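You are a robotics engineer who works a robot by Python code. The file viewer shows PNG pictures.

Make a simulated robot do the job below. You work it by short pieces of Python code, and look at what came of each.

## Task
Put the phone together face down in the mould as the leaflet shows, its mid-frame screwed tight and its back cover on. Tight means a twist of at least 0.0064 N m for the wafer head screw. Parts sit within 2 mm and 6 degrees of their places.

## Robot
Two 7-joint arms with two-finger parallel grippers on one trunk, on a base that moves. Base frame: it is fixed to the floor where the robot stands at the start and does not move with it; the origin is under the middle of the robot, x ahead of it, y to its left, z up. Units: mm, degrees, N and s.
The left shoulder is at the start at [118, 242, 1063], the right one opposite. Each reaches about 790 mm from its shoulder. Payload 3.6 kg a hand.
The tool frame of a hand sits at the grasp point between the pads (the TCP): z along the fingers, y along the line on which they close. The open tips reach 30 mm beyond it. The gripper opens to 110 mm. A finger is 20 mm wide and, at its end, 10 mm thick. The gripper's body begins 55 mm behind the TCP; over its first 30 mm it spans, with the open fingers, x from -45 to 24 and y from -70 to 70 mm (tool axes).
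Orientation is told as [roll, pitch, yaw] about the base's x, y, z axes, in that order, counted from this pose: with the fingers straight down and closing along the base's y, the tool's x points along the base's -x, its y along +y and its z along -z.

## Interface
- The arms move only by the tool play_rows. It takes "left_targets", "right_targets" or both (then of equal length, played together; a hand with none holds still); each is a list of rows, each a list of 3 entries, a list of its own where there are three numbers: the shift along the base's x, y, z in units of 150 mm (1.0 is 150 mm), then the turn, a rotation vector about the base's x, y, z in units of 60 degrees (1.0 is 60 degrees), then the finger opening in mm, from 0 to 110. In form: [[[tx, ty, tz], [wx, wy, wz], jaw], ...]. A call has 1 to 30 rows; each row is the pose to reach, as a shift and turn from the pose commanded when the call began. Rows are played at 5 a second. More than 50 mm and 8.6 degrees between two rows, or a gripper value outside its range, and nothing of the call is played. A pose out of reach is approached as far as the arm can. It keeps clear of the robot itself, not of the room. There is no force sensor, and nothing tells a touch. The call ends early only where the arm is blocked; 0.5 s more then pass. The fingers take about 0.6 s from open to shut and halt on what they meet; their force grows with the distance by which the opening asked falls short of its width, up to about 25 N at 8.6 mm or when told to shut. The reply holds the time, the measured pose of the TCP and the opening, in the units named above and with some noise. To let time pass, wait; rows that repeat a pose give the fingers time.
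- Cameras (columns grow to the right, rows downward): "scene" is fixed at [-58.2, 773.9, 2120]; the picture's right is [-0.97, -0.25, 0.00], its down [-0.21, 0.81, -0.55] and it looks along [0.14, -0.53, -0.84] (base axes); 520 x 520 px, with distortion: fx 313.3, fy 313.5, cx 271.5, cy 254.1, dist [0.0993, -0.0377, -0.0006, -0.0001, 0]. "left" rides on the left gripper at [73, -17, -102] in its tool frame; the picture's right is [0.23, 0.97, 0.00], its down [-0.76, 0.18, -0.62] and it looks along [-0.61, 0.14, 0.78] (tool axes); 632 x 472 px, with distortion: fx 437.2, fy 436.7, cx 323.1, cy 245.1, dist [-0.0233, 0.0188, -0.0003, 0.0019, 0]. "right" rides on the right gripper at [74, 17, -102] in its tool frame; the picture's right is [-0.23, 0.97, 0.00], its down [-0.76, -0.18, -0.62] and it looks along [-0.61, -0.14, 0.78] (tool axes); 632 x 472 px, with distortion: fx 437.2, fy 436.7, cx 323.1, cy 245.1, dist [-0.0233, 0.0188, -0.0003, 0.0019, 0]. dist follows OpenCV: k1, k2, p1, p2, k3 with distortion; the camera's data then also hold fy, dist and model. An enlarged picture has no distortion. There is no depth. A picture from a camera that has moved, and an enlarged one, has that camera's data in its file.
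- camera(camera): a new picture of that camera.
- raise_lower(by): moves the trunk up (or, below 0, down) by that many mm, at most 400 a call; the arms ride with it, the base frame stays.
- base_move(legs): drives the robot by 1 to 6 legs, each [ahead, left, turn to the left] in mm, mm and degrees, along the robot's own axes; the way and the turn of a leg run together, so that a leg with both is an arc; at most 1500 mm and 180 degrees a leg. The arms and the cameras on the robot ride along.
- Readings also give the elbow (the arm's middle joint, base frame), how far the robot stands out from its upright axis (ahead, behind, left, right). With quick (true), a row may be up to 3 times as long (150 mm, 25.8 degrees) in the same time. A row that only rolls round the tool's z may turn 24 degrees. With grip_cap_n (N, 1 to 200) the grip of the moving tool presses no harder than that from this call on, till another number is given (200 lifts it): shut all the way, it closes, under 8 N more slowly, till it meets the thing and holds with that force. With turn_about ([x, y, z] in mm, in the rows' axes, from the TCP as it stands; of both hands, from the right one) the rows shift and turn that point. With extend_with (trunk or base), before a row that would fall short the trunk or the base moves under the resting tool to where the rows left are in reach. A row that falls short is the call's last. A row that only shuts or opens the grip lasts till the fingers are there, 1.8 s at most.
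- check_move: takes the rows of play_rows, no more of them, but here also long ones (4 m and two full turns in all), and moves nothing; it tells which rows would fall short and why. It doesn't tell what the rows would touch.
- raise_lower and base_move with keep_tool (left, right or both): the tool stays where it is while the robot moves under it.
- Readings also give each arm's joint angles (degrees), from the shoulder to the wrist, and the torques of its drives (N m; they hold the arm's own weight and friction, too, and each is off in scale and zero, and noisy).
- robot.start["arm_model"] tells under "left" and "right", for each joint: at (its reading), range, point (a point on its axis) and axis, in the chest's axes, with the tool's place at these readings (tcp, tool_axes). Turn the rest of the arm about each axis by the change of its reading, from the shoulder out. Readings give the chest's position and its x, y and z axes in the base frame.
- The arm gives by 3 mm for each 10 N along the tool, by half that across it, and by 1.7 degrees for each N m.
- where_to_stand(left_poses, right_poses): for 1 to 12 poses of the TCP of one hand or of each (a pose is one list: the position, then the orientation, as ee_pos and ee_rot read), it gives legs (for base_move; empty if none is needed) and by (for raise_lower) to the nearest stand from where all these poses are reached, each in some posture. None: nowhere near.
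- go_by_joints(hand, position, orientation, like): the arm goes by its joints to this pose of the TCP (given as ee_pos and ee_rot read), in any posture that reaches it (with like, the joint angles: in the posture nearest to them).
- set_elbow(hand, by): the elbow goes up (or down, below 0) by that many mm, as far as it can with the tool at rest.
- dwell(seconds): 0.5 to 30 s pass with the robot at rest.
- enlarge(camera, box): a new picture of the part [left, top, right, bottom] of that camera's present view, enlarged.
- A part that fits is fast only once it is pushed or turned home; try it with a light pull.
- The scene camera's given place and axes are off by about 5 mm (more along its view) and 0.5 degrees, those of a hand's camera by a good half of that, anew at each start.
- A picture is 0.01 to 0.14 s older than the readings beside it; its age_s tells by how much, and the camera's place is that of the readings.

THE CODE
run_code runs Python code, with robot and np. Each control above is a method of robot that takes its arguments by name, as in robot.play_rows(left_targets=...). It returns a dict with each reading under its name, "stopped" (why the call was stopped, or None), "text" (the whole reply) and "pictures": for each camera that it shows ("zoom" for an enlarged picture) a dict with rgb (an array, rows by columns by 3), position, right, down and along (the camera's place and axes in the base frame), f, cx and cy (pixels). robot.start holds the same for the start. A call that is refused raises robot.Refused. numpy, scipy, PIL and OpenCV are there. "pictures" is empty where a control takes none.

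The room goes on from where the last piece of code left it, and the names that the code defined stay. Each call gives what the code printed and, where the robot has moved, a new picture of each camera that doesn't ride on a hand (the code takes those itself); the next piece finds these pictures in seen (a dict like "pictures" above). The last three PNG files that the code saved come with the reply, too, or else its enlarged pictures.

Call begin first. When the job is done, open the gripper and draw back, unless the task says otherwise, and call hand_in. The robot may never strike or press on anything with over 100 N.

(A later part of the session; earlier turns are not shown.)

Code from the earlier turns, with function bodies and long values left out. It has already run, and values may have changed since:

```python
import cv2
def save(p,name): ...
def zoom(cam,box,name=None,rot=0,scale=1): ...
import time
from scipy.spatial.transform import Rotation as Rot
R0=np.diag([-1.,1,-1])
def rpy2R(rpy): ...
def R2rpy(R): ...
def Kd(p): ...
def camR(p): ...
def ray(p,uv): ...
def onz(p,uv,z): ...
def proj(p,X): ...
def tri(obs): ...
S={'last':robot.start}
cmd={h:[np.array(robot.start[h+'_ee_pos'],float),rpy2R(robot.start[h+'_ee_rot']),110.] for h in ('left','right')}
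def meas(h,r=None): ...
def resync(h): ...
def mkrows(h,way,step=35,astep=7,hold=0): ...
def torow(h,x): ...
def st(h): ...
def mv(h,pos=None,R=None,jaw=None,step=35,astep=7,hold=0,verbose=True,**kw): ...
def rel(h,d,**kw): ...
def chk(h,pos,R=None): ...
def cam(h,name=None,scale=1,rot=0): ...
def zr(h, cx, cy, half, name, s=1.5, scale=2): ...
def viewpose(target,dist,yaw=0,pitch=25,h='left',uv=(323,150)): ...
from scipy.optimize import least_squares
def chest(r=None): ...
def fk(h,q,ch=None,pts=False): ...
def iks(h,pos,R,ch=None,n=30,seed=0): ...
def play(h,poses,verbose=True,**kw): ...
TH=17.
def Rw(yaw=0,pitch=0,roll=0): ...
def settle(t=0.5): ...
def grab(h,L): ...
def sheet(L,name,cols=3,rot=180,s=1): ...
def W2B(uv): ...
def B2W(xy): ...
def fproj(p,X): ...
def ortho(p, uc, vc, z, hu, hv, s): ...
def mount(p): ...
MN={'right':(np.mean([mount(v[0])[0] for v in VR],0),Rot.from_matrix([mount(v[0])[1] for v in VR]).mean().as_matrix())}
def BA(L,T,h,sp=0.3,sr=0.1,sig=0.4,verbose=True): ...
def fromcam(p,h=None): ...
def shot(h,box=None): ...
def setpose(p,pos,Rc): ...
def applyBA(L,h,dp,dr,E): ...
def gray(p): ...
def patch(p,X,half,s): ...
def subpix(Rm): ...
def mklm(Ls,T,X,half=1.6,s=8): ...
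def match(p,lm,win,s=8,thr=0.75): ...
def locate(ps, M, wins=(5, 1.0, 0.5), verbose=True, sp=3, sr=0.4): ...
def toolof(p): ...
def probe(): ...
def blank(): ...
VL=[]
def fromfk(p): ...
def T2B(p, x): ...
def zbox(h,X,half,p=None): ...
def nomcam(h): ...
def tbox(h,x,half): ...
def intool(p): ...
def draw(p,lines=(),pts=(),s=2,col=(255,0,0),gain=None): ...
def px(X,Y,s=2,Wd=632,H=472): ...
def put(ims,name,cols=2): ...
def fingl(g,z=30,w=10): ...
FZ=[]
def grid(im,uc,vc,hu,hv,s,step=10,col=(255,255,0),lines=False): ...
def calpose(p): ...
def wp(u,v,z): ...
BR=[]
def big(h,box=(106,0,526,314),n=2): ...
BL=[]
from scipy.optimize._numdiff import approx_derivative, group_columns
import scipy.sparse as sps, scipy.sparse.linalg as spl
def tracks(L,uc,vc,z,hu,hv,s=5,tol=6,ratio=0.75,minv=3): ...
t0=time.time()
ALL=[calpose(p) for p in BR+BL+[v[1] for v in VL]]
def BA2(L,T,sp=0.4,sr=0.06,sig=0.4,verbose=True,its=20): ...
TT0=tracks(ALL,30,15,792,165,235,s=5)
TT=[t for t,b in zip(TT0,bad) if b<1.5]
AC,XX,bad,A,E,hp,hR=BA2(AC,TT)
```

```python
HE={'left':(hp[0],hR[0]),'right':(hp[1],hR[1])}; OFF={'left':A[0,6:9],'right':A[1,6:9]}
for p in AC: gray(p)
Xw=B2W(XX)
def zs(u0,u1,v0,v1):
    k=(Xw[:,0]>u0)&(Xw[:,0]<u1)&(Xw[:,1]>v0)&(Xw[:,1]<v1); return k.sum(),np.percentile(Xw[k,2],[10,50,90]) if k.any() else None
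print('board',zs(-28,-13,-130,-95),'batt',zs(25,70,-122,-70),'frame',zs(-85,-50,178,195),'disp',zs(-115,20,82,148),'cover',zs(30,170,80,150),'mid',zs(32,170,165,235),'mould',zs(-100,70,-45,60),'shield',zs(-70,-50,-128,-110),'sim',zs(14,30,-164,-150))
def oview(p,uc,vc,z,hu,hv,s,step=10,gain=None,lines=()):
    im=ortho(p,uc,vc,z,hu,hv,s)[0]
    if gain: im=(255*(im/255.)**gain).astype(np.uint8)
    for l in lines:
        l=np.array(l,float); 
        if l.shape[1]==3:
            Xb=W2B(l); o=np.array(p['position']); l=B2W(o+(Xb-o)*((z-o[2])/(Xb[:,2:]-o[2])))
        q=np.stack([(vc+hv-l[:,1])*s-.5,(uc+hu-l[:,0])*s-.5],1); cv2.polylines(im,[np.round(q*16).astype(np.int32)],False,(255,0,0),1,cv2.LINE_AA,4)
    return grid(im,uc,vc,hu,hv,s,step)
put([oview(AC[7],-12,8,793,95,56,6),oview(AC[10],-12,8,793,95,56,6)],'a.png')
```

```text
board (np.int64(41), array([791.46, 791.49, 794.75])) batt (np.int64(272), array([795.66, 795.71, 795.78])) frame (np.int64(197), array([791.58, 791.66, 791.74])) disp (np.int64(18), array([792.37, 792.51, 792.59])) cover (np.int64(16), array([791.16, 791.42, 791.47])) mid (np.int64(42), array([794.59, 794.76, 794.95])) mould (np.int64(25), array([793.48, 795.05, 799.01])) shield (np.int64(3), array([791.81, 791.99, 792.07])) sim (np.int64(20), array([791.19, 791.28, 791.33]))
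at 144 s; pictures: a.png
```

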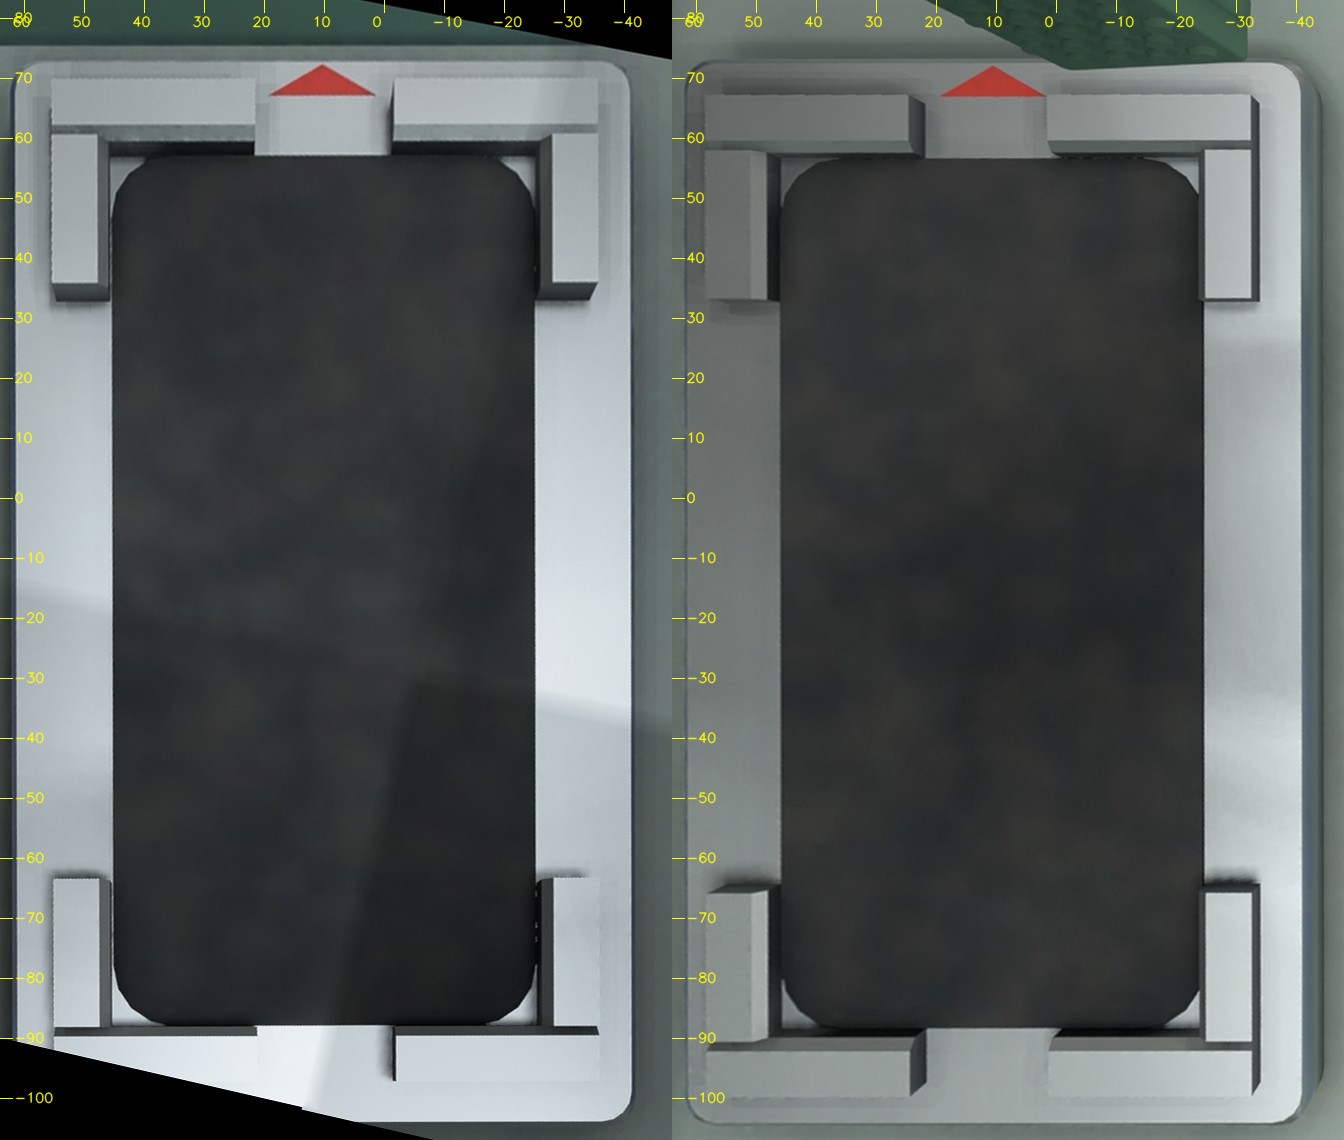

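```python
from scipy.ndimage import map_coordinates, gaussian_filter1d
def rectpts(x,n=9,cut=0.8):
    uc,vc,z,lu,lv,a=x; out=[]; t=np.linspace(-1,1,n); c,s=np.cos(np.radians(a)),np.sin(np.radians(a)); M=np.array([[c,-s],[s,c]])
    cu,cv=(cut,cut) if cut<1 else ((lu/2-cut)/(lu/2),(lv/2-cut)/(lv/2))
    for nn,pp in (((1,0),np.c_[np.full(n,lu/2),t*lv/2*cv]),((-1,0),np.c_[np.full(n,-lu/2),t*lv/2*cv]),((0,1),np.c_[t*lu/2*cu,np.full(n,lv/2)]),((0,-1),np.c_[t*lu/2*cu,np.full(n,-lv/2)])):
        for q in pp: out.append(np.r_[M@q+[uc,vc],z,M@np.array(nn),0])
    return np.array(out)
def rect(x):
    uc,vc,z,lu,lv,a=x; c,s=np.cos(np.radians(a)),np.sin(np.radians(a)); q=np.array([[1,1],[1,-1],[-1,-1],[-1,1],[1,1]])*[lu/2,lv/2]@np.array([[c,s],[-s,c]])+[uc,vc]
    return np.c_[q,np.full(5,z)]
def edge1(p,Pw,Nw,win,ds=0.04,minc=3,tl=0.4):
    t=np.arange(-win-0.3,win+0.3,ds); Tn=np.array([-Nw[1],Nw[0],0]); pts=Pw+t[None,:,None]*Nw+np.linspace(-tl,tl,7)[:,None,None]*Tn
    uv=fproj(p,W2B(pts)).astype(np.float32); H,Wd=p['rgb'].shape[:2]
    if uv.min()<2 or uv[...,0].max()>Wd-3 or uv[...,1].max()>H-3: return None
    pr=cv2.remap(p['rgb'],uv[...,0],uv[...,1],cv2.INTER_CUBIC).astype(float).mean(0)
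    for e in (pr[:4].mean(0),pr[-4:].mean(0)):
        if e[1]>1.2*e[0] and e[1]>1.13*e[2] and e[1]>25: return None
    g=np.linalg.norm(gaussian_filter1d(pr,2,axis=0,order=1),axis=1)/ds; k=np.where(abs(t)<=win)[0]; i=k[g[k].argmax()]
    if g[i]<minc*5 or i in (k[0],k[-1]): return None
    return t[i]+ds*(g[i-1]-g[i+1])/(2*(g[i-1]-2*g[i]+g[i+1]))
def fitrect(views,x,wins=(1.5,0.6,0.3),far=True,cut=0.8,n=9,fix=(),verbose=True):
    x=np.array(x,float); free=[i for i in range(6) if i not in fix]
    for w in wins:
        PP=rectpts(x,n,cut); obs=[]
        for p in views:
            cw=B2W(p['position'])
            for k,q in enumerate(PP):
                if far and np.dot(q[3:],cw-q[:3])>0: continue
                d=edge1(p,q[:3],q[3:],w)
                if d is not None: obs.append((k,cw,q[:3]+d*q[3:]))
        if len(obs)<6: print('few'); return x
        K=np.array([o[0] for o in obs]); C=np.array([o[1] for o in obs]); Q=np.array([o[2] for o in obs]); x0=x.copy()
        def err(y):
            xx=x0.copy(); xx[free]=y; PP=rectpts(xx,n,cut)[K]; Z=C+(Q-C)*((xx[2]-C[:,2:])/(Q[:,2:]-C[:,2:])); return ((Z-PP[:,:3])*PP[:,3:]).sum(1)
        y=least_squares(lambda y:np.r_[err(y),0.01*(y-x0[free])],x0[free],loss='cauchy',f_scale=max(0.05,w/6)).x; e=err(y); x[free]=y
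    if verbose: print(x,'n',np.bincount(K//n,minlength=4),'med %.3f'%np.median(abs(e)))
    return x
PAD=fitrect(AC,[-15.5,10.1,794.5,145,70.4,0],far=False,cut=12)
DISP=fitrect(AC,[-49.5,114.5,792,145,70.4,0],cut=12,wins=(2.5,1,0.4))
FRM=fitrect(AC,[-48.5,199,794,145,70.4,0],cut=12,wins=(2.5,1,0.4))
put([oview(AC[8],-49,114.5,DISP[2],80,45,6,lines=[rect(DISP)]),oview(AC[24],-49,199,FRM[2],80,45,6,lines=[rect(FRM)])],'a.png')
def crop(p,X,half,s=None,size=470,lines=(),gain=None):
    q=fproj(p,W2B(X)); r=half*p['f']/np.linalg.norm(W2B(X)-p['position']); k=size/(2*r)
    M=np.array([[-k,0,size/2+k*q[0]],[0,-k,size/2+k*q[1]]]); im=cv2.warpAffine(p['rgb'],M,(size,size),flags=cv2.INTER_CUBIC)
    if gain: im=(255*(im/255.)**gain).astype(np.uint8)
    for l in lines:
        u=fproj(p,W2B(np.array(l,float)))@M[:,:2].T+M[:,2]; cv2.polylines(im,[np.round(u*16).astype(np.int32)],False,(255,0,0),1,cv2.LINE_AA,4)
    return im
put([crop(AC[15],[10,82,791],16,gain=0.6),crop(AC[15],[10,165,791],16,gain=0.6),crop(AC[11],[45,48,796],20,gain=0.8)],'b.png',3)
```

```text
[-15.82  10.08 794.36 144.03  70.01   0.12] n [ 94  66 109  92] med 0.039
[-49.08 115.29 792.47 143.83  69.47   0.2 ] n [82 34 76  5] med 0.083
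[-48.63 199.39 793.61 143.11  70.3    0.13] n [89 33 68 22] med 0.023
at 144 s; pictures: a.png, b.png
```

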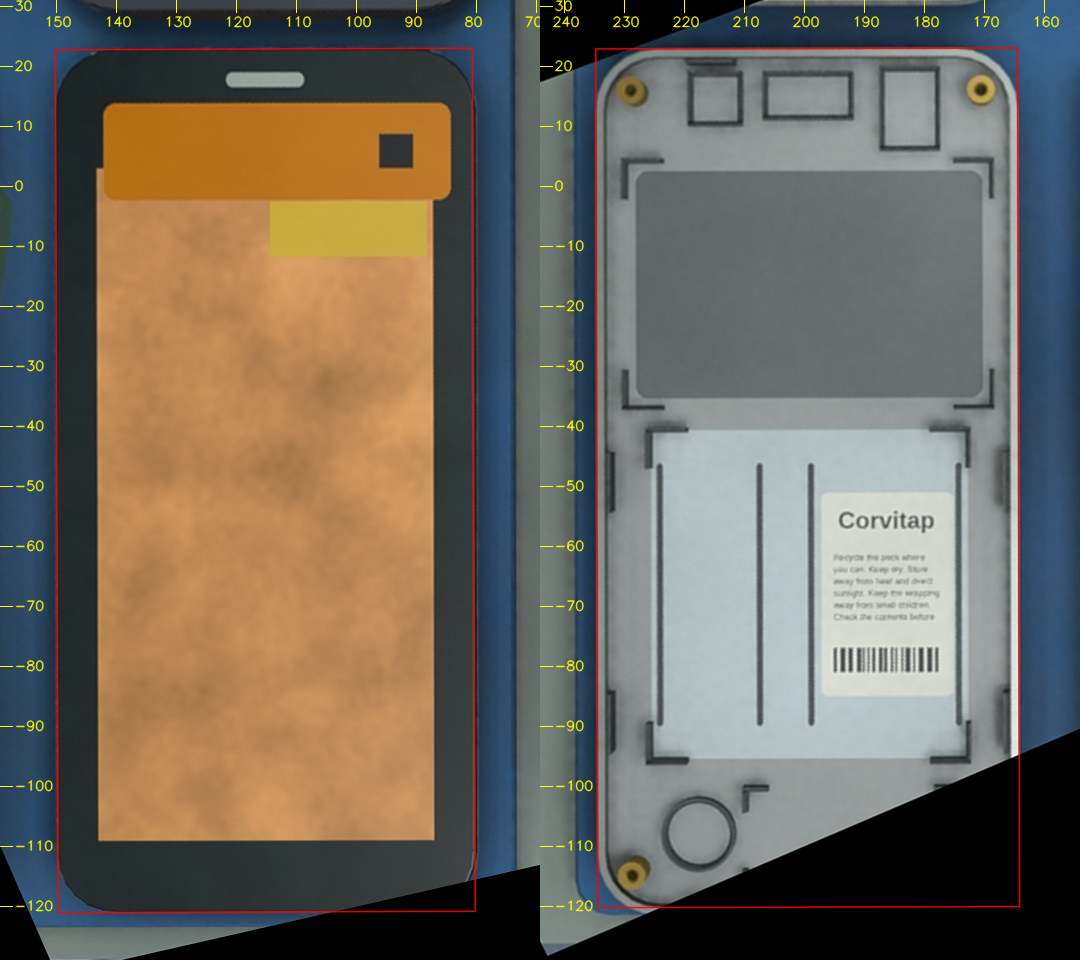

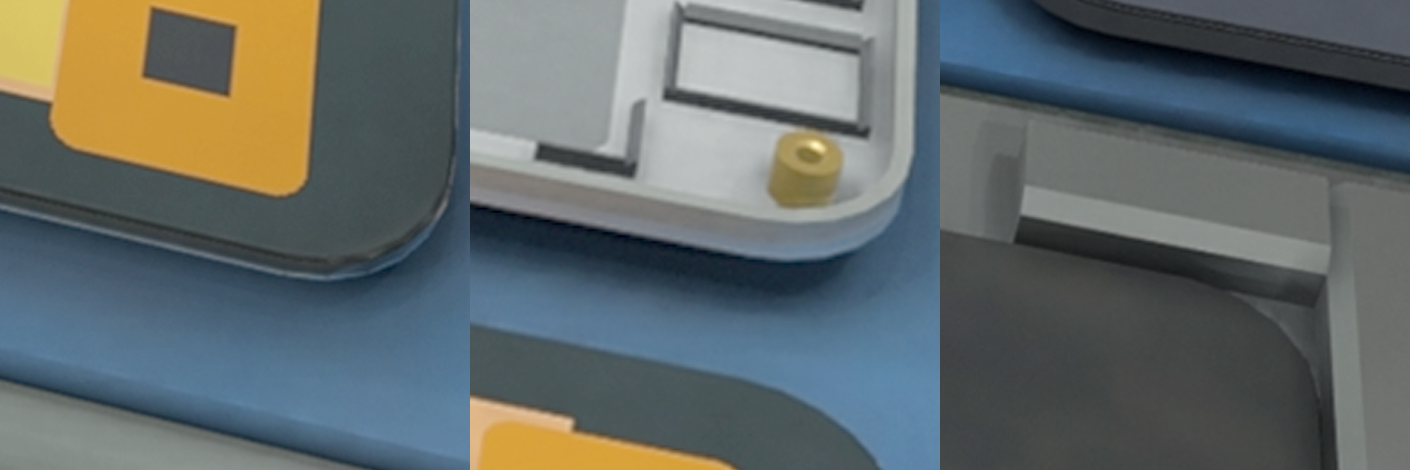

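```python
TH=17.13; O=np.array([681.,181.]); 
_c,_s=np.cos(np.radians(17)),np.sin(np.radians(17)); O=O+np.array([_c*PAD[0]-_s*PAD[1],_s*PAD[0]+_c*PAD[1]])   # origin: centre of the mould
PAD=fitrect(AC,[0,0,794.36,144,70,0],far=False,cut=12,wins=(0.6,0.3))
BLK=[]
for su in (1,-1):
    for sv in (1,-1):
        BLK.append(fitrect(AC,[su*78.1,sv*27.9,799,7.5,33,0],wins=(1.0,0.6,0.3),fix=(5,),n=5))
        BLK.append(fitrect(AC,[su*60.4,sv*41.1,799,24,7.5,0],wins=(1.0,0.6,0.3),fix=(5,),n=5))
PLATE=fitrect(AC,[0,0,793.5,176,102,0],cut=8)
put([crop(AC[k],[62,30,797],26,lines=[rect(b) for b in BLK]+[rect(PLATE)],size=600) for k in (7,10,12)],'a.png',3)
```

```text
[  0.     0.   794.36 144.03  70.01  -0.01] n [ 94  67 109  92] med 0.038
[ 77.72  27.79 799.15   7.31  33.05   0.  ] n [41  0 42 15] med 0.025
[ 60.36  40.63 799.13  24.04   7.42   0.  ] n [53  5 55  1] med 0.028
[ 77.59 -27.83 799.2    7.44  32.99   0.  ] n [56  3 35 34] med 0.022
[ 60.33 -40.62 799.12  24.06   7.45   0.  ] n [55  5 25 33] med 0.024
[-77.68  27.84 799.05   7.4   33.     0.  ] n [10 29 48 17] med 0.036
[-60.38  40.69 799.05  24.05   7.3    0.  ] n [25 40 59  0] med 0.029
[-77.68 -27.76 799.03   7.42  32.98   0.  ] n [ 5 28 19 14] med 0.019
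[-60.39 -40.56 799.02  24.07   7.4    0.  ] n [29 37 25 18] med 0.024
[  0.03   0.01 793.48 176.3  102.24  -0.01] n [ 69  51 104  66] med 0.033
at 144 s; pictures: a.png
```

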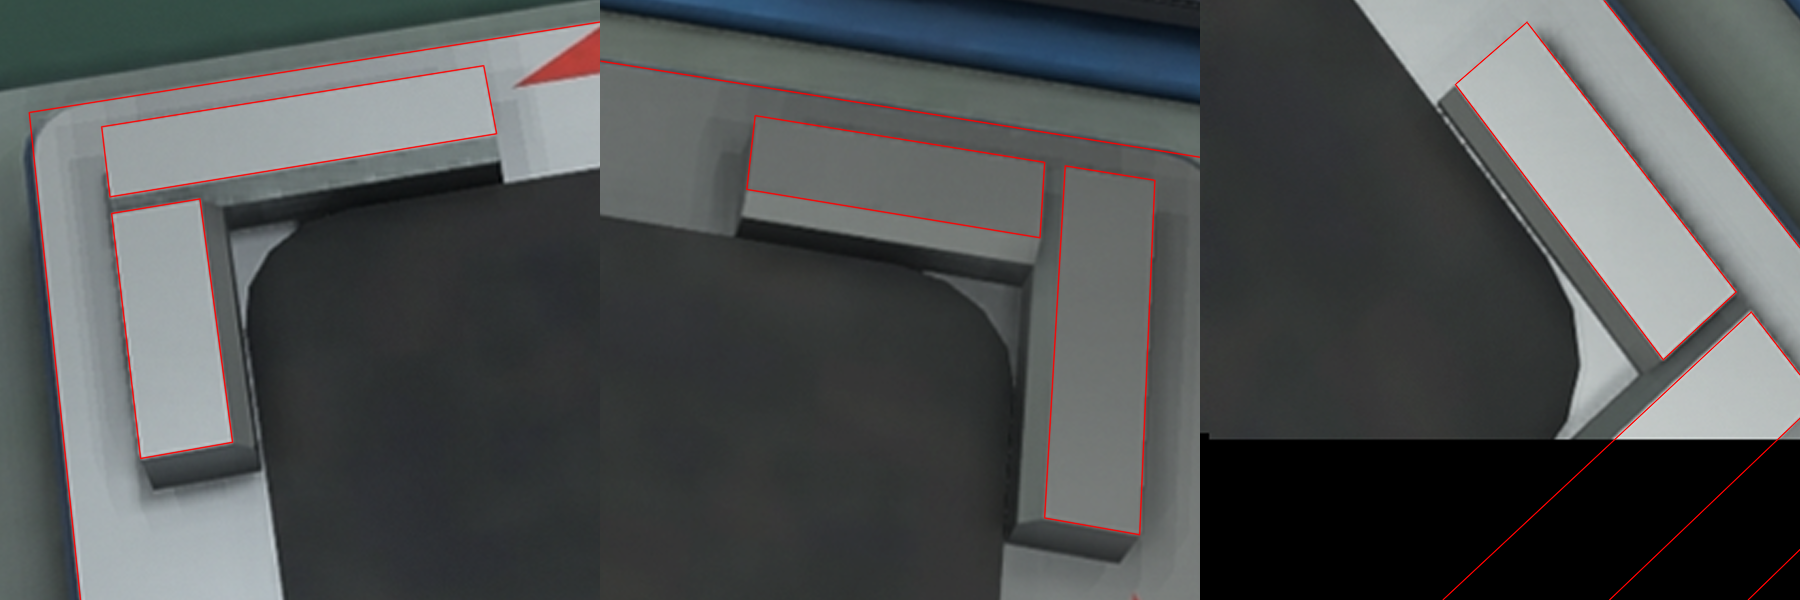

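```python
PT={}
for nm,x in dict(batt=[65.5,-106.5,795.7,53,52,0],board=[7.8,-110.8,791.48,40,60,0],sim=[37.8,-167.4,791.28,15,12,0],spk=[-1.7,-168,793.6,15,18,0],rcam=[-44.7,-89.6,794,10,10,0],shield=[-44.7,-129,792,20,18,0],ear=[-83.7,-89.8,793,6,13,0],fcam=[-83.7,-126.6,793.5,6.5,6.5,0],jack=[-83.7,-163.4,794.5,12,8,0]).items():
    print(nm,end=' '); PT[nm]=fitrect(AC[:16],x,wins=(2.0,1.0,0.5,0.25),cut=0.6,n=5)
MAT1=fitrect(AC[:16],[-4,-143,784.3,188,143,0],wins=(5,3,1.5,0.5),cut=10)
ims=[]
for nm in ['spk','rcam','shield','ear','fcam','jack','sim']:
    x=PT[nm]; ims.append(crop(AC[1],x[:3]-[0,0,2],13,lines=[rect(x),rect(np.r_[x[:2],790.4,x[3:]])],gain=0.6,size=380))
ims.append(crop(AC[1],[-83.2,-200,791],13,gain=0.6,size=380))
for nm in ['rcam','ear','fcam','jack']:
    x=PT[nm]; ims.append(crop(AC[2],x[:3]-[0,0,2],13,lines=[rect(x),rect(np.r_[x[:2],790.4,x[3:]])],gain=0.6,size=380))
put(ims,'a.png',4)
put([crop(AC[k],[-48,-188,790],24,gain=0.6,size=480) for k in (0,1,2,3)]+[crop(AC[k],[45,-204,790],45,gain=0.6,size=480) for k in (0,1,2,3)],'b.png',4)
```

```text
batt [  63.84 -107.19  795.69   53.41   51.35    0.04] n [ 9  4 16 19] med 0.023
board [   6.93 -111.13  791.51   39.57   59.53   -0.05] n [34 16 22 31] med 0.022
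sim [  37.11 -167.35  791.33   14.66   11.97    0.31] n [25  0  0 25] med 0.021
spk [  -1.67 -167.25  794.03   12.82   17.63    0.1 ] n [20 15  0 30] med 0.023
rcam [-45.14 -90.08 794.45   9.52   9.5   -0.11] n [23 34 20 30] med 0.024
shield [ -45.15 -129.03  792.02   19.8    18.01    0.05] n [16 27  0 30] med 0.026
ear [-83.3  -90.38 791.5    5.73  14.16   0.07] n [ 4 12 17 10] med 0.017
fcam [ -83.28 -126.37  793.88    6.78    6.39   -0.04] n [ 4 30  0 27] med 0.048
jack [ -83.3  -162.33  795.19   11.72    7.47   -0.02] n [ 5 10  0 21] med 0.023
[  -3.06 -145.16  783.17  196.06  149.99   -0.04] n [18 32 38 35] med 0.043
at 144 s; pictures: a.png, b.png
```

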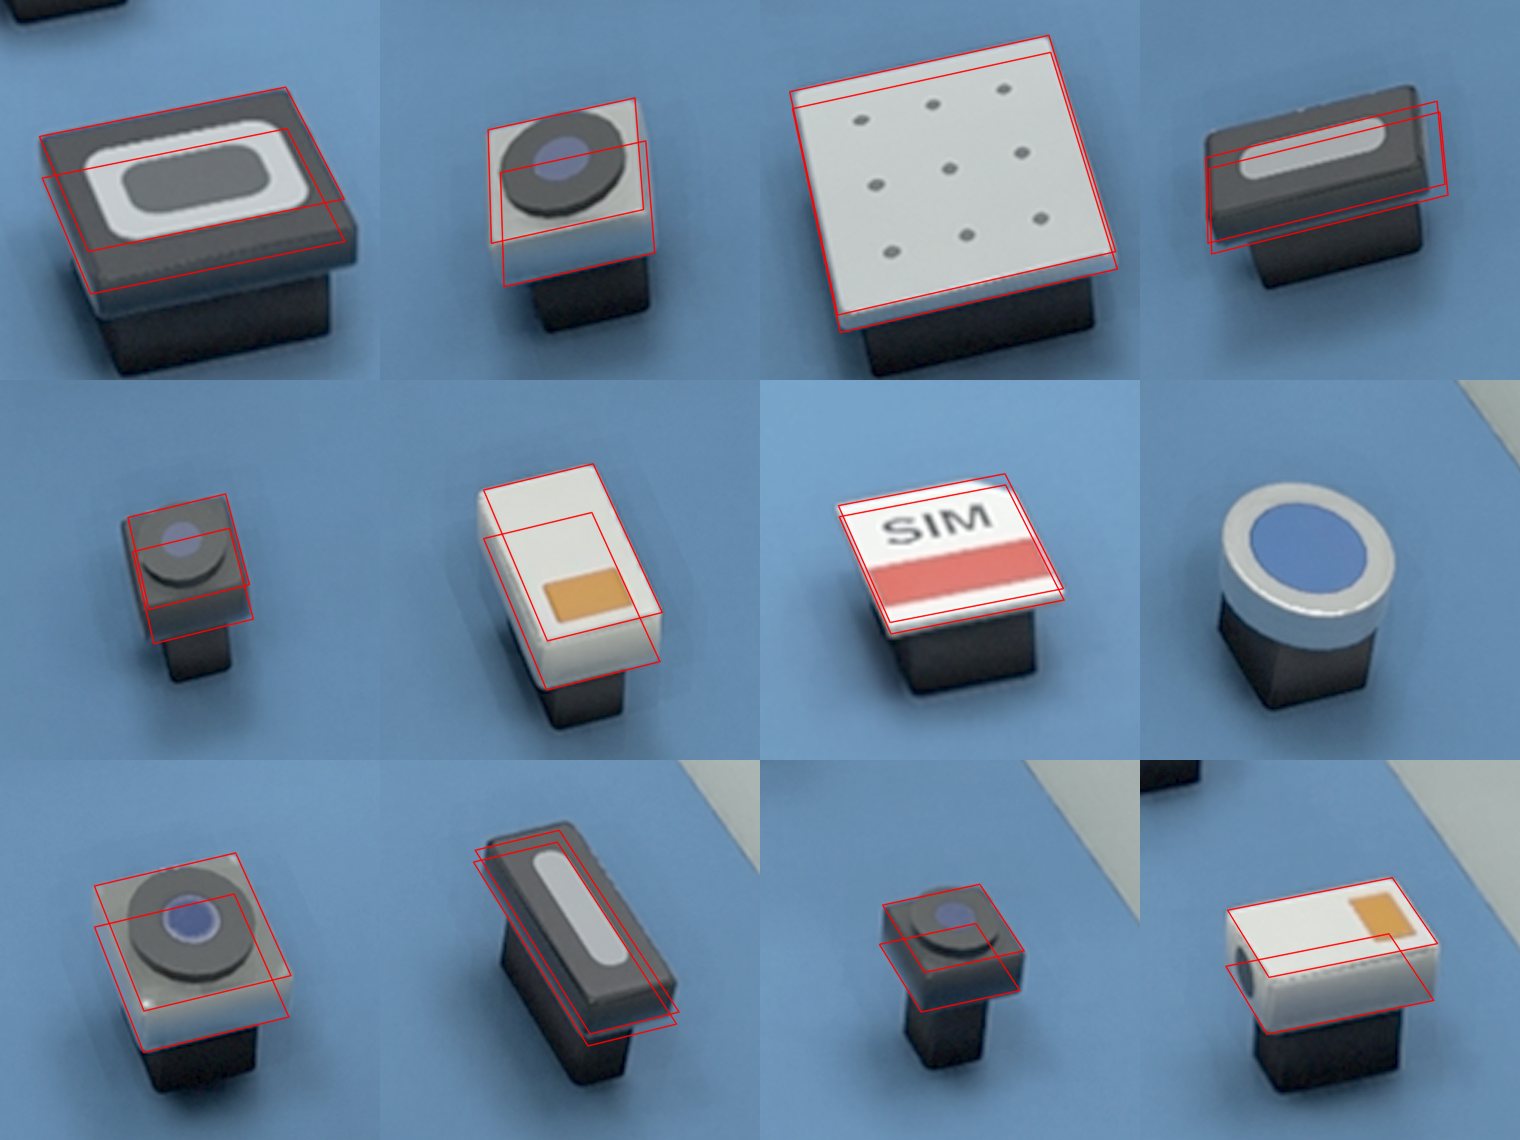

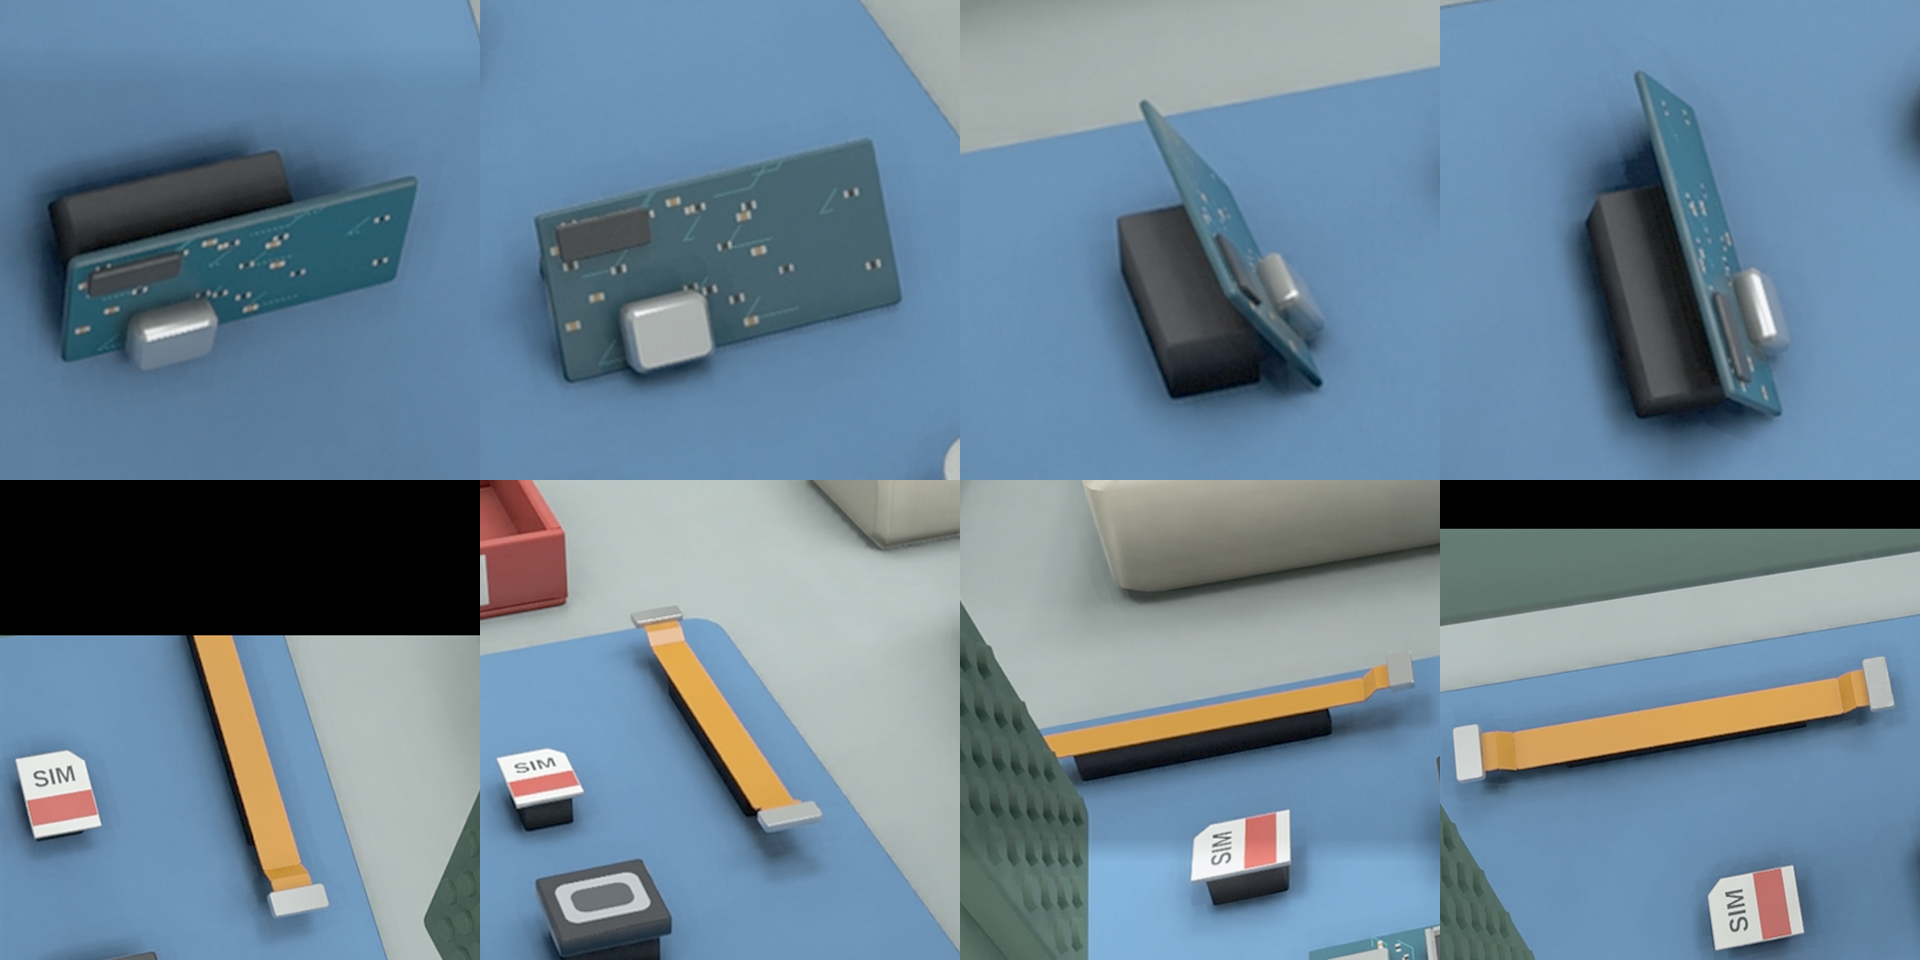

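```python
Xw=B2W(XX)
REG=dict(board=(-14,28,-142,-80),batt=(36,92,-134,-80),sim=(28,46,-175,-159),spk=(-11,8,-178,-157),shield=(-56,-34,-139,-119),rcam=(-52,-38,-97,-83),ear=(-89,-78,-99,-82),fcam=(-89,-78,-132,-121),jack=(-91,-76,-168,-157),vib=(-90,-76,-206,-193),sub=(-62,-38,-210,-166),flex=(5,92,-212,-197),
 frame=(-106,40,153,226),disp=(-106,40,69,141),cover=(43,192,67,141),mid=(44,192,152,226),mould=(-90,90,-52,52))
LM={}
for nm,(u0,u1,v0,v1) in REG.items():
    ks=[k for k in range(len(TT)) if u0<Xw[k,0]<u1 and v0<Xw[k,1]<v1 and bad[k]<0.8 and 783<Xw[k,2]<800]
    ks.sort(key=lambda k:-len(TT[k])); sel=[]
    for k in ks:
        if all(np.linalg.norm(XX[k]-XX[j])>3.5 for j in sel): sel.append(k)
    LM[nm]=[{'X':XX[k],'views':[AC[i] for i,_ in TT[k]],'half':1.6} for k in sel[:35]]
print({k:len(v) for k,v in LM.items()})
RC={'pad':[(PAD,False,12,9)],'blk':[(b,True,0.7,3) for b in BLK],'plate':[(PLATE,True,8,13)],'mat1':[(MAT1,True,10,13)]}
def calpose(p):
    h=p['hand']; a,b=fk(h,p['q'],p['ch']); a=a+OFF[h]; return setpose(p,a+b@HE[h][0],b@HE[h][1])
def locate(p,lms=None,rcs=None,wins=(3.0,0.8,0.45),verbose=True,sp=1.0,sr=0.07,init=None):
    gray(p); p=calpose(p); pos0,Rc0=np.array(p['position'],float),camR(p); x=np.zeros(6)
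    if init is not None: x[:3]=init
    M=[l for k in (LM if lms is None else lms) for l in LM[k]]; RR=[r for k in (RC if rcs is None else rcs) for r in RC[k]]
    at=lambda x:setpose(p,pos0+x[:3],Rot.from_rotvec(x[3:],degrees=True).as_matrix()@Rc0)
    EP=[]
    for (xr,far,cut,n) in RR:
        for q in rectpts(xr,n,cut):
            if not far or np.dot(q[3:],B2W(pos0)-q[:3])<0: EP.append(q)
    for w in wins:
        cur=at(x); A_=[];B_=[]
        for lm in M:
            d=match(cur,lm,w,s=5 if w>2 else 8)
            if d is not None: A_.append((lm['X'],ray(cur,fproj(cur,lm['X']+d))[1]@camR(cur)))
        for q in EP:
            d=edge1(cur,q[:3],q[3:],min(w,2.0))
            if d is not None:
                v=W2B(q[:3]+d*q[3:])-cur['position']; B_.append((W2B(q[:3]),v@camR(cur),W2B(q[:3]+q[3:])-W2B(q[:3])))
        if len(A_)+len(B_)<5: print('locate: too few'); p['ok']=False; return p
        Xs=np.array([a[0] for a in A_+B_]); Vs=np.array([a[1] for a in A_+B_]); Ns=np.array([b[2] for b in B_]).reshape(-1,3); na=len(A_)
        def err(x):
            c=pos0+x[:3]; V=Vs@(Rot.from_rotvec(x[3:],degrees=True).as_matrix()@Rc0).T; D=c+V*((Xs[:,2:]-c[2])/V[:,2:])-Xs
            return np.r_[D[:na,:2].ravel(),(D[na:]*Ns).sum(1)]
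        for sc in ((1.0,0.5,0.25,0.12) if w>2 else (0.2,0.08)):
            for it in range(3):
                e=err(x); wt=1/np.sqrt(1+(e/sc)**2)/0.12
                f=lambda x:np.r_[err(x)*wt,x[:3]/sp,x[3:]/sr]
                Jm=approx_derivative(f,x,abs_step=1e-4,method='2-point'); x=x-np.linalg.solve(Jm.T@Jm,Jm.T@f(x))
    e=abs(err(x)); sd=np.sqrt(np.diag(np.linalg.inv(Jm.T@Jm)))
    if verbose: print('  loc lm',na,'edge',len(B_),'med %.3f'%np.median(e),'corr',x,'sd',sd[:3])
    q=at(x); q['ok']=True; q['sd']=sd; return q
def tipof(p,x=(0,0,30)):
    return B2W(T2B(p,x))
def look(h,mode='big',wait=True,**kw):
    if wait: settle()
    p=big(h) if mode=='big' else shot(h) if mode=='full' else shot(h,mode)
    q=locate(p,**kw); S['p'+h]=q; return q
def rotof(p): return Rot.from_matrix(toolof(p)[1]@R0.T).as_euler('xyz',degrees=True)-[0,0,TH]
mv('left',wp(-10,0,860),Rw(0),jaw=0,hold=2)
t0=time.time(); p=look('left'); print(tipof(p),rotof(p),time.time()-t0)
t0=time.time(); p=look('left','full'); print(tipof(p),rotof(p),time.time()-t0)
mv('left',wp(-10,0,830)); p=look('left'); print(tipof(p),rotof(p)); p=look('left','full'); print(tipof(p),rotof(p))
put(draw(p,[W2B(rect(b)) for b in BLK+[PAD,PLATE]],s=1.5),'a.png')
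```

```text
{'board': 35, 'batt': 35, 'sim': 5, 'spk': 4, 'shield': 2, 'rcam': 5, 'ear': 2, 'fcam': 0, 'jack': 0, 'vib': 0, 'sub': 0, 'flex': 0, 'frame': 35, 'disp': 9, 'cover': 9, 'mid': 17, 'mould': 13}
left t 147.8 pos [654.7 184.2 857.8] err [ 1.33  1.13 -2.2 ] rot [ 0.2  0.  17.3] gap 0.0
  loc lm 11 edge 57 med 0.016 corr [ 0.86  0.13 -0.26 -0.04 -0.03 -0.05] sd [0.14 0.1  0.11]
[ -8.64   1.07 827.74] [ 0.14 -0.03  0.09] 4.426372289657593
  loc lm 79 edge 59 med 0.032 corr [ 0.9   0.23 -0.15 -0.03 -0.02 -0.02] sd [0.09 0.07 0.07]
[ -8.59   1.21 827.85] [ 0.15 -0.03  0.12] 1.9110736846923828
left t 149.5 pos [651.5 183.7 827.2] err [-1.87  0.63 -2.8 ] rot [ 0.2 -0.1 17.2] gap 0.0
  loc lm 3 edge 42 med 0.020 corr [-0.02  0.87 -0.97 -0.02  0.   -0.07] sd [0.14 0.13 0.1 ]
[-11.29   1.03 798.07] [ 0.18 -0.01  0.1 ]
  loc lm 48 edge 40 med 0.030 corr [-0.22  1.06 -1.32 -0.07  0.06 -0.06] sd [0.09 0.06 0.07]
[-11.13   1.18 798.18] [ 0.14 -0.04  0.11]
at 150 s; pictures: scene, a.png
```

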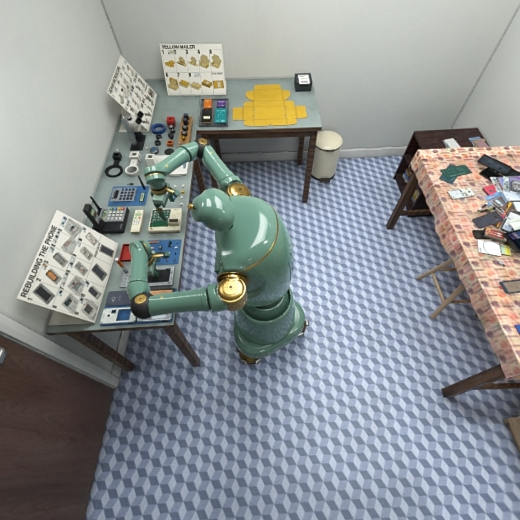

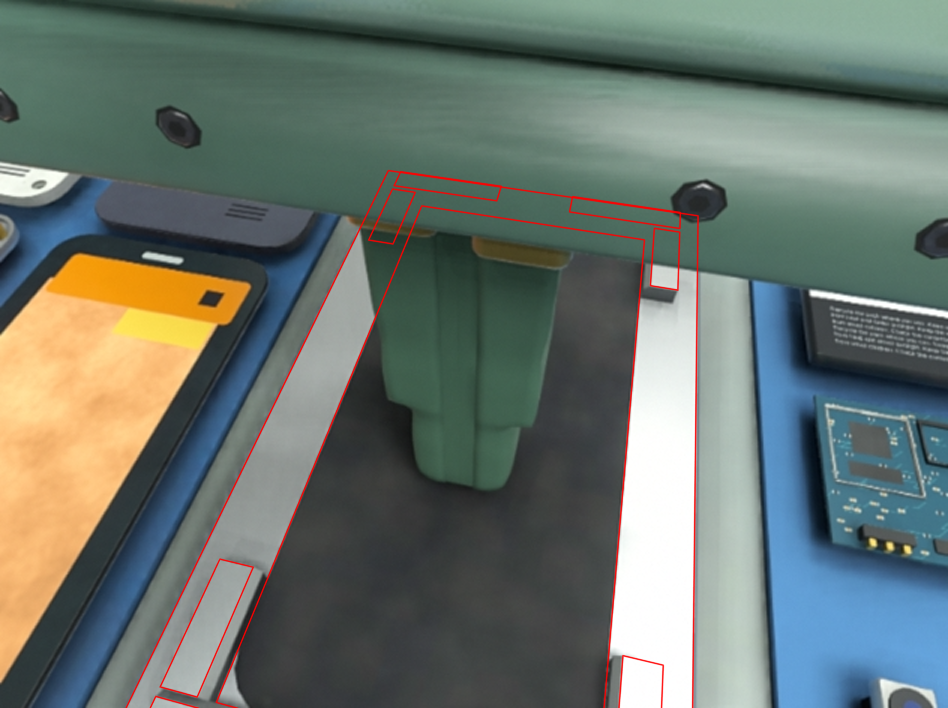

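```python
def tq(h): return np.array(S['last'][h+'_joint torques'])
for i in range(8):
    rel('left',[0,0,-1],verbose=False); p=look('left','full',verbose=False); t=tipof(p); print(cmd['left'][0][2]-30,t,rotof(p),tq('left')[:4])
    if t[2]-(cmd['left'][0][2]-30)>0.8: break
rel('left',[0,0,10]); blank()
```

```text
799.0 [-11.02   2.02 797.91] [ 0.13 -0.02  0.1 ] [15.02  0.18  7.31 -0.39]
798.0 [-10.93   1.89 796.74] [0.15 0.01 0.11] [14.87 -0.15  7.2  -0.33]
797.0 [-10.9    1.69 795.45] [ 0.13 -0.02  0.09] [14.98 -0.3   7.11 -0.31]
796.0 [-10.4    1.55 794.84] [ 0.14 -0.01  0.09] [14.99 -0.26  7.29 -0.27]
795.0 [-10.75   1.42 794.46] [0.15 0.   0.1 ] [14.77 -0.29  6.7  -0.66]
794.0 [-10.75   1.42 794.46] [ 0.14 -0.01  0.1 ] [13.86 -0.17  6.32 -0.8 ]
793.0 [-10.74   1.42 794.46] [ 0.12 -0.01  0.09] [12.98 -0.33  5.66 -0.72]
left t 157.8 pos [651.9 183.1 832.4] err [-1.47  0.03 -0.6 ] rot [ 0.1 -0.1 17.2] gap 0.0
at 158 s; pictures: scene, z.png
```

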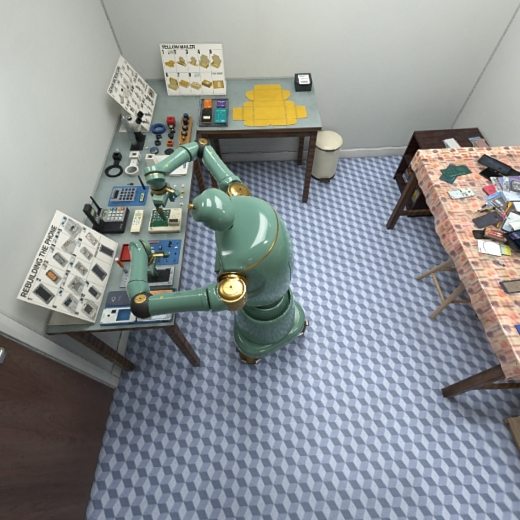

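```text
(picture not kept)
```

```python
for p,s_,pts in ((FZ[0],2,[(440,620),(771,692)]),(FZ[1],1.5,[(414,592),(603,190)]),(FZ[2],1.5,[(444,623),(456,160)])):
    print(p['gap'],[onz(intool(p),px(*q,s=s_),29.9) for q in pts])
mv('left',wp(-20,40,900),jaw=74); mv('left',wp(-34,130,900))
mv('right',wp(-40,-100,930),Rw(0),jaw=0); mv('right',wp(-10,0,860)); mv('right',wp(-10,0,830))
for i in range(10):
    p=look('right','full',verbose=False); t=tipof(p); print(cmd['right'][0][2]-30,t,rotof(p),tq('right')[:4])
    if i>1 and abs(t[2]-tl)<0.04 and t[2]<796: break
    tl=t[2]; rel('right',[0,0,-max(1,t[2]-796.5)],verbose=False)
rel('right',[0,0,60]); mv('right',wp(-30,-33,880),jaw=8,hold=2); settle()
FZR=[shot('right',tbox('right',[5,0,28],53))]
mv('right',jaw=90,hold=2); settle()
for s_ in (1,-1): FZR.append(shot('right',tbox('right',[0,s_*47,28],53)))
put([draw(intool(p),fingl(p['gap']),s=1,gain=0.6) for p in FZR],'a.png',3)
```

```text
8.4 [array([ 9.58,  4.49, 29.9 ]), array([ 9.64, -5.04, 29.9 ])]
90.4 [array([ 9.61, 45.85, 29.9 ]), array([-9.86, 45.93, 29.9 ])]
90.4 [array([  9.47, -46.38,  29.9 ]), array([ -9.62, -46.31,  29.9 ])]
left t 158.9 pos [635.1 219.1 898.9] err [ 3.07  0.75 -1.1 ] rot [ 0.  -0.1 17.2] gap 74.2
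left t 159.9 pos [592.3 301.2 898.2] err [ 0.16  0.96 -1.8 ] rot [-0.1 -0.1 17.2] gap 74.2
right t 161.6 pos [651.5  78.8 931. ] err [-2.65  0.13  1.  ] rot [-0.3 -0.1 17. ] gap 0.0
right t 162.9 pos [650.1 183.3 859.5] err [-3.27  0.23 -0.5 ] rot [-0.2  0.1 16.9] gap 0.0
right t 163.5 pos [650.  184.3 829.6] err [-3.37  1.23 -0.4 ] rot [-0.3 -0.1 17. ] gap 0.0
800.0 [-11.17   1.36 801.24] [-0.13  0.01 -0.11] [15.09  0.31  7.08  0.16]
795.2597790084159 [-10.11   0.29 796.08] [-0.13 -0.   -0.11] [15.2  -0.19  7.12  0.22]
794.2597790084159 [-10.01   0.89 795.24] [-0.12  0.01 -0.1 ] [15.02  0.04  7.13  0.15]
793.2597790084159 [-10.05   0.93 795.14] [-0.11 -0.05 -0.12] [14.05 -0.23  6.44  0.61]
792.2597790084159 [-10.05   0.93 795.12] [-0.1  -0.07 -0.14] [13.1  -0.56  5.83  0.67]
right t 168.6 pos [651.8 181.5 885.8] err [-1.57 -1.57  3.54] rot [-0.1  0.  17. ] gap 0.0
right t 169.6 pos [646.7 144.5 879.7] err [ 2.72 -1.15 -0.3 ] rot [ 0.  0. 17.] gap 8.1
right t 171.2 pos [646.9 144.6 879.5] err [ 2.92 -1.05 -0.5 ] rot [-0.2  0.2 16.9] gap 89.7
at 172 s; pictures: scene, a.png
```

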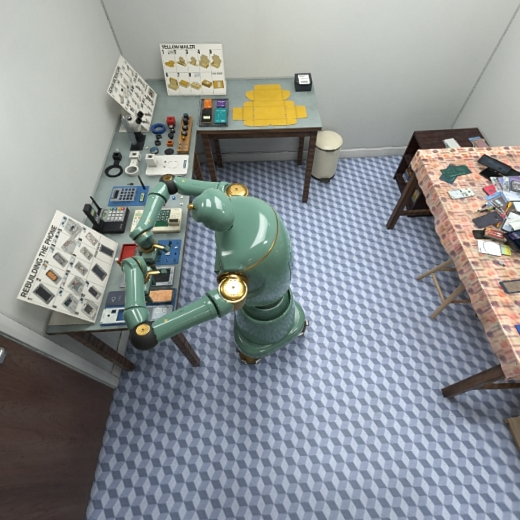

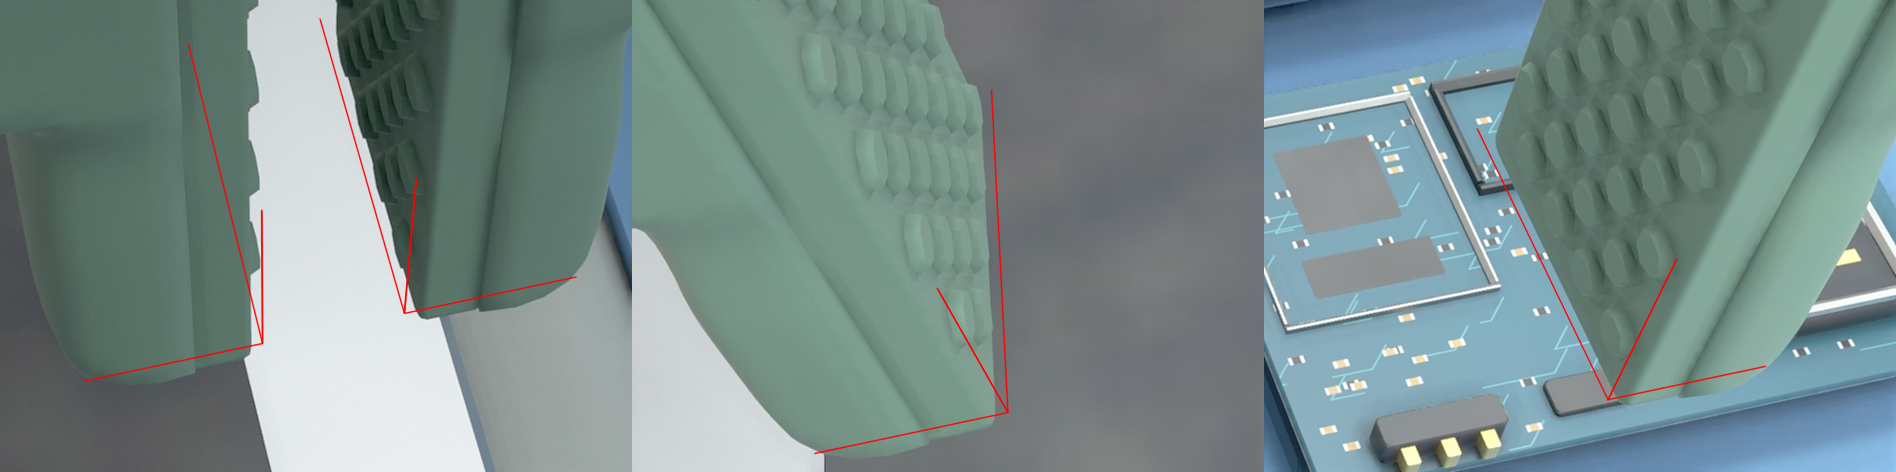

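```python
for p,pts in ((FZR[0],[(250,358),(420,321)]),(FZR[1],[(996-632,426),(978-632,86)]),(FZR[2],[(1614-1264,406),(1495-1264,143)])):
    print(p['gap'],[onz(intool(p),px(*q,s=1),30.57) for q in pts])
TIP={'left':np.array([-0.1,-0.25,30.1]),'right':np.array([0.,0.,30.77])}
mv('right',wp(-60,-120,950),Rw(0)); mv('right',wp(-70,-230,970))
DISP=fitrect(AC,[-33.1,105.1,792.47,143.9,69.9,0],cut=12,wins=(1.5,0.6,0.3))
FRM=fitrect(AC,[-32.4,189.4,793.6,144,70,0],cut=12,wins=(1.5,0.6,0.3))
MAT2=fitrect(AC,[40,146,783.2,296,160,0],wins=(5,3,1.5,0.5),cut=10,n=21)
put([oview(AC[8],-33,105,DISP[2],80,45,5,lines=[rect(DISP)]),oview(AC[14],-33,189,FRM[2],80,45,5,lines=[rect(FRM)]),oview(AC[8],-33,105,783.2,80,45,5,lines=[rect(MAT2)])],'a.png',3)
```

```text
8.1 [array([10.46,  4.84, 30.57]), array([10.41, -4.89, 30.57])]
89.7 [array([10.38, 45.59, 30.57]), array([-10.73,  45.69,  30.57])]
89.7 [array([ 10.23, -45.3 ,  30.57]), array([ -9.01, -45.81,  30.57])]
right t 173.0 pos [641.3  54.3 952.2] err [0.37 0.63 2.2 ] rot [-0.1  0.1 17. ] gap 89.7
right t 174.2 pos [663.6 -54.8 971.7] err [-0.17 -0.4   1.7 ] rot [ 0.2 -0.1 17.1] gap 89.7
[-33.02 105.29 792.46 143.85  69.49   0.07] n [74 34 74  5] med 0.071
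[-32.39 189.38 793.6  143.12  70.3    0.  ] n [89 33 68 22] med 0.024
[ 42.14 146.2  786.12 302.51 161.    -0.02] n [ 1 39 76 12] med 0.066
at 174 s; pictures: scene, a.png
```

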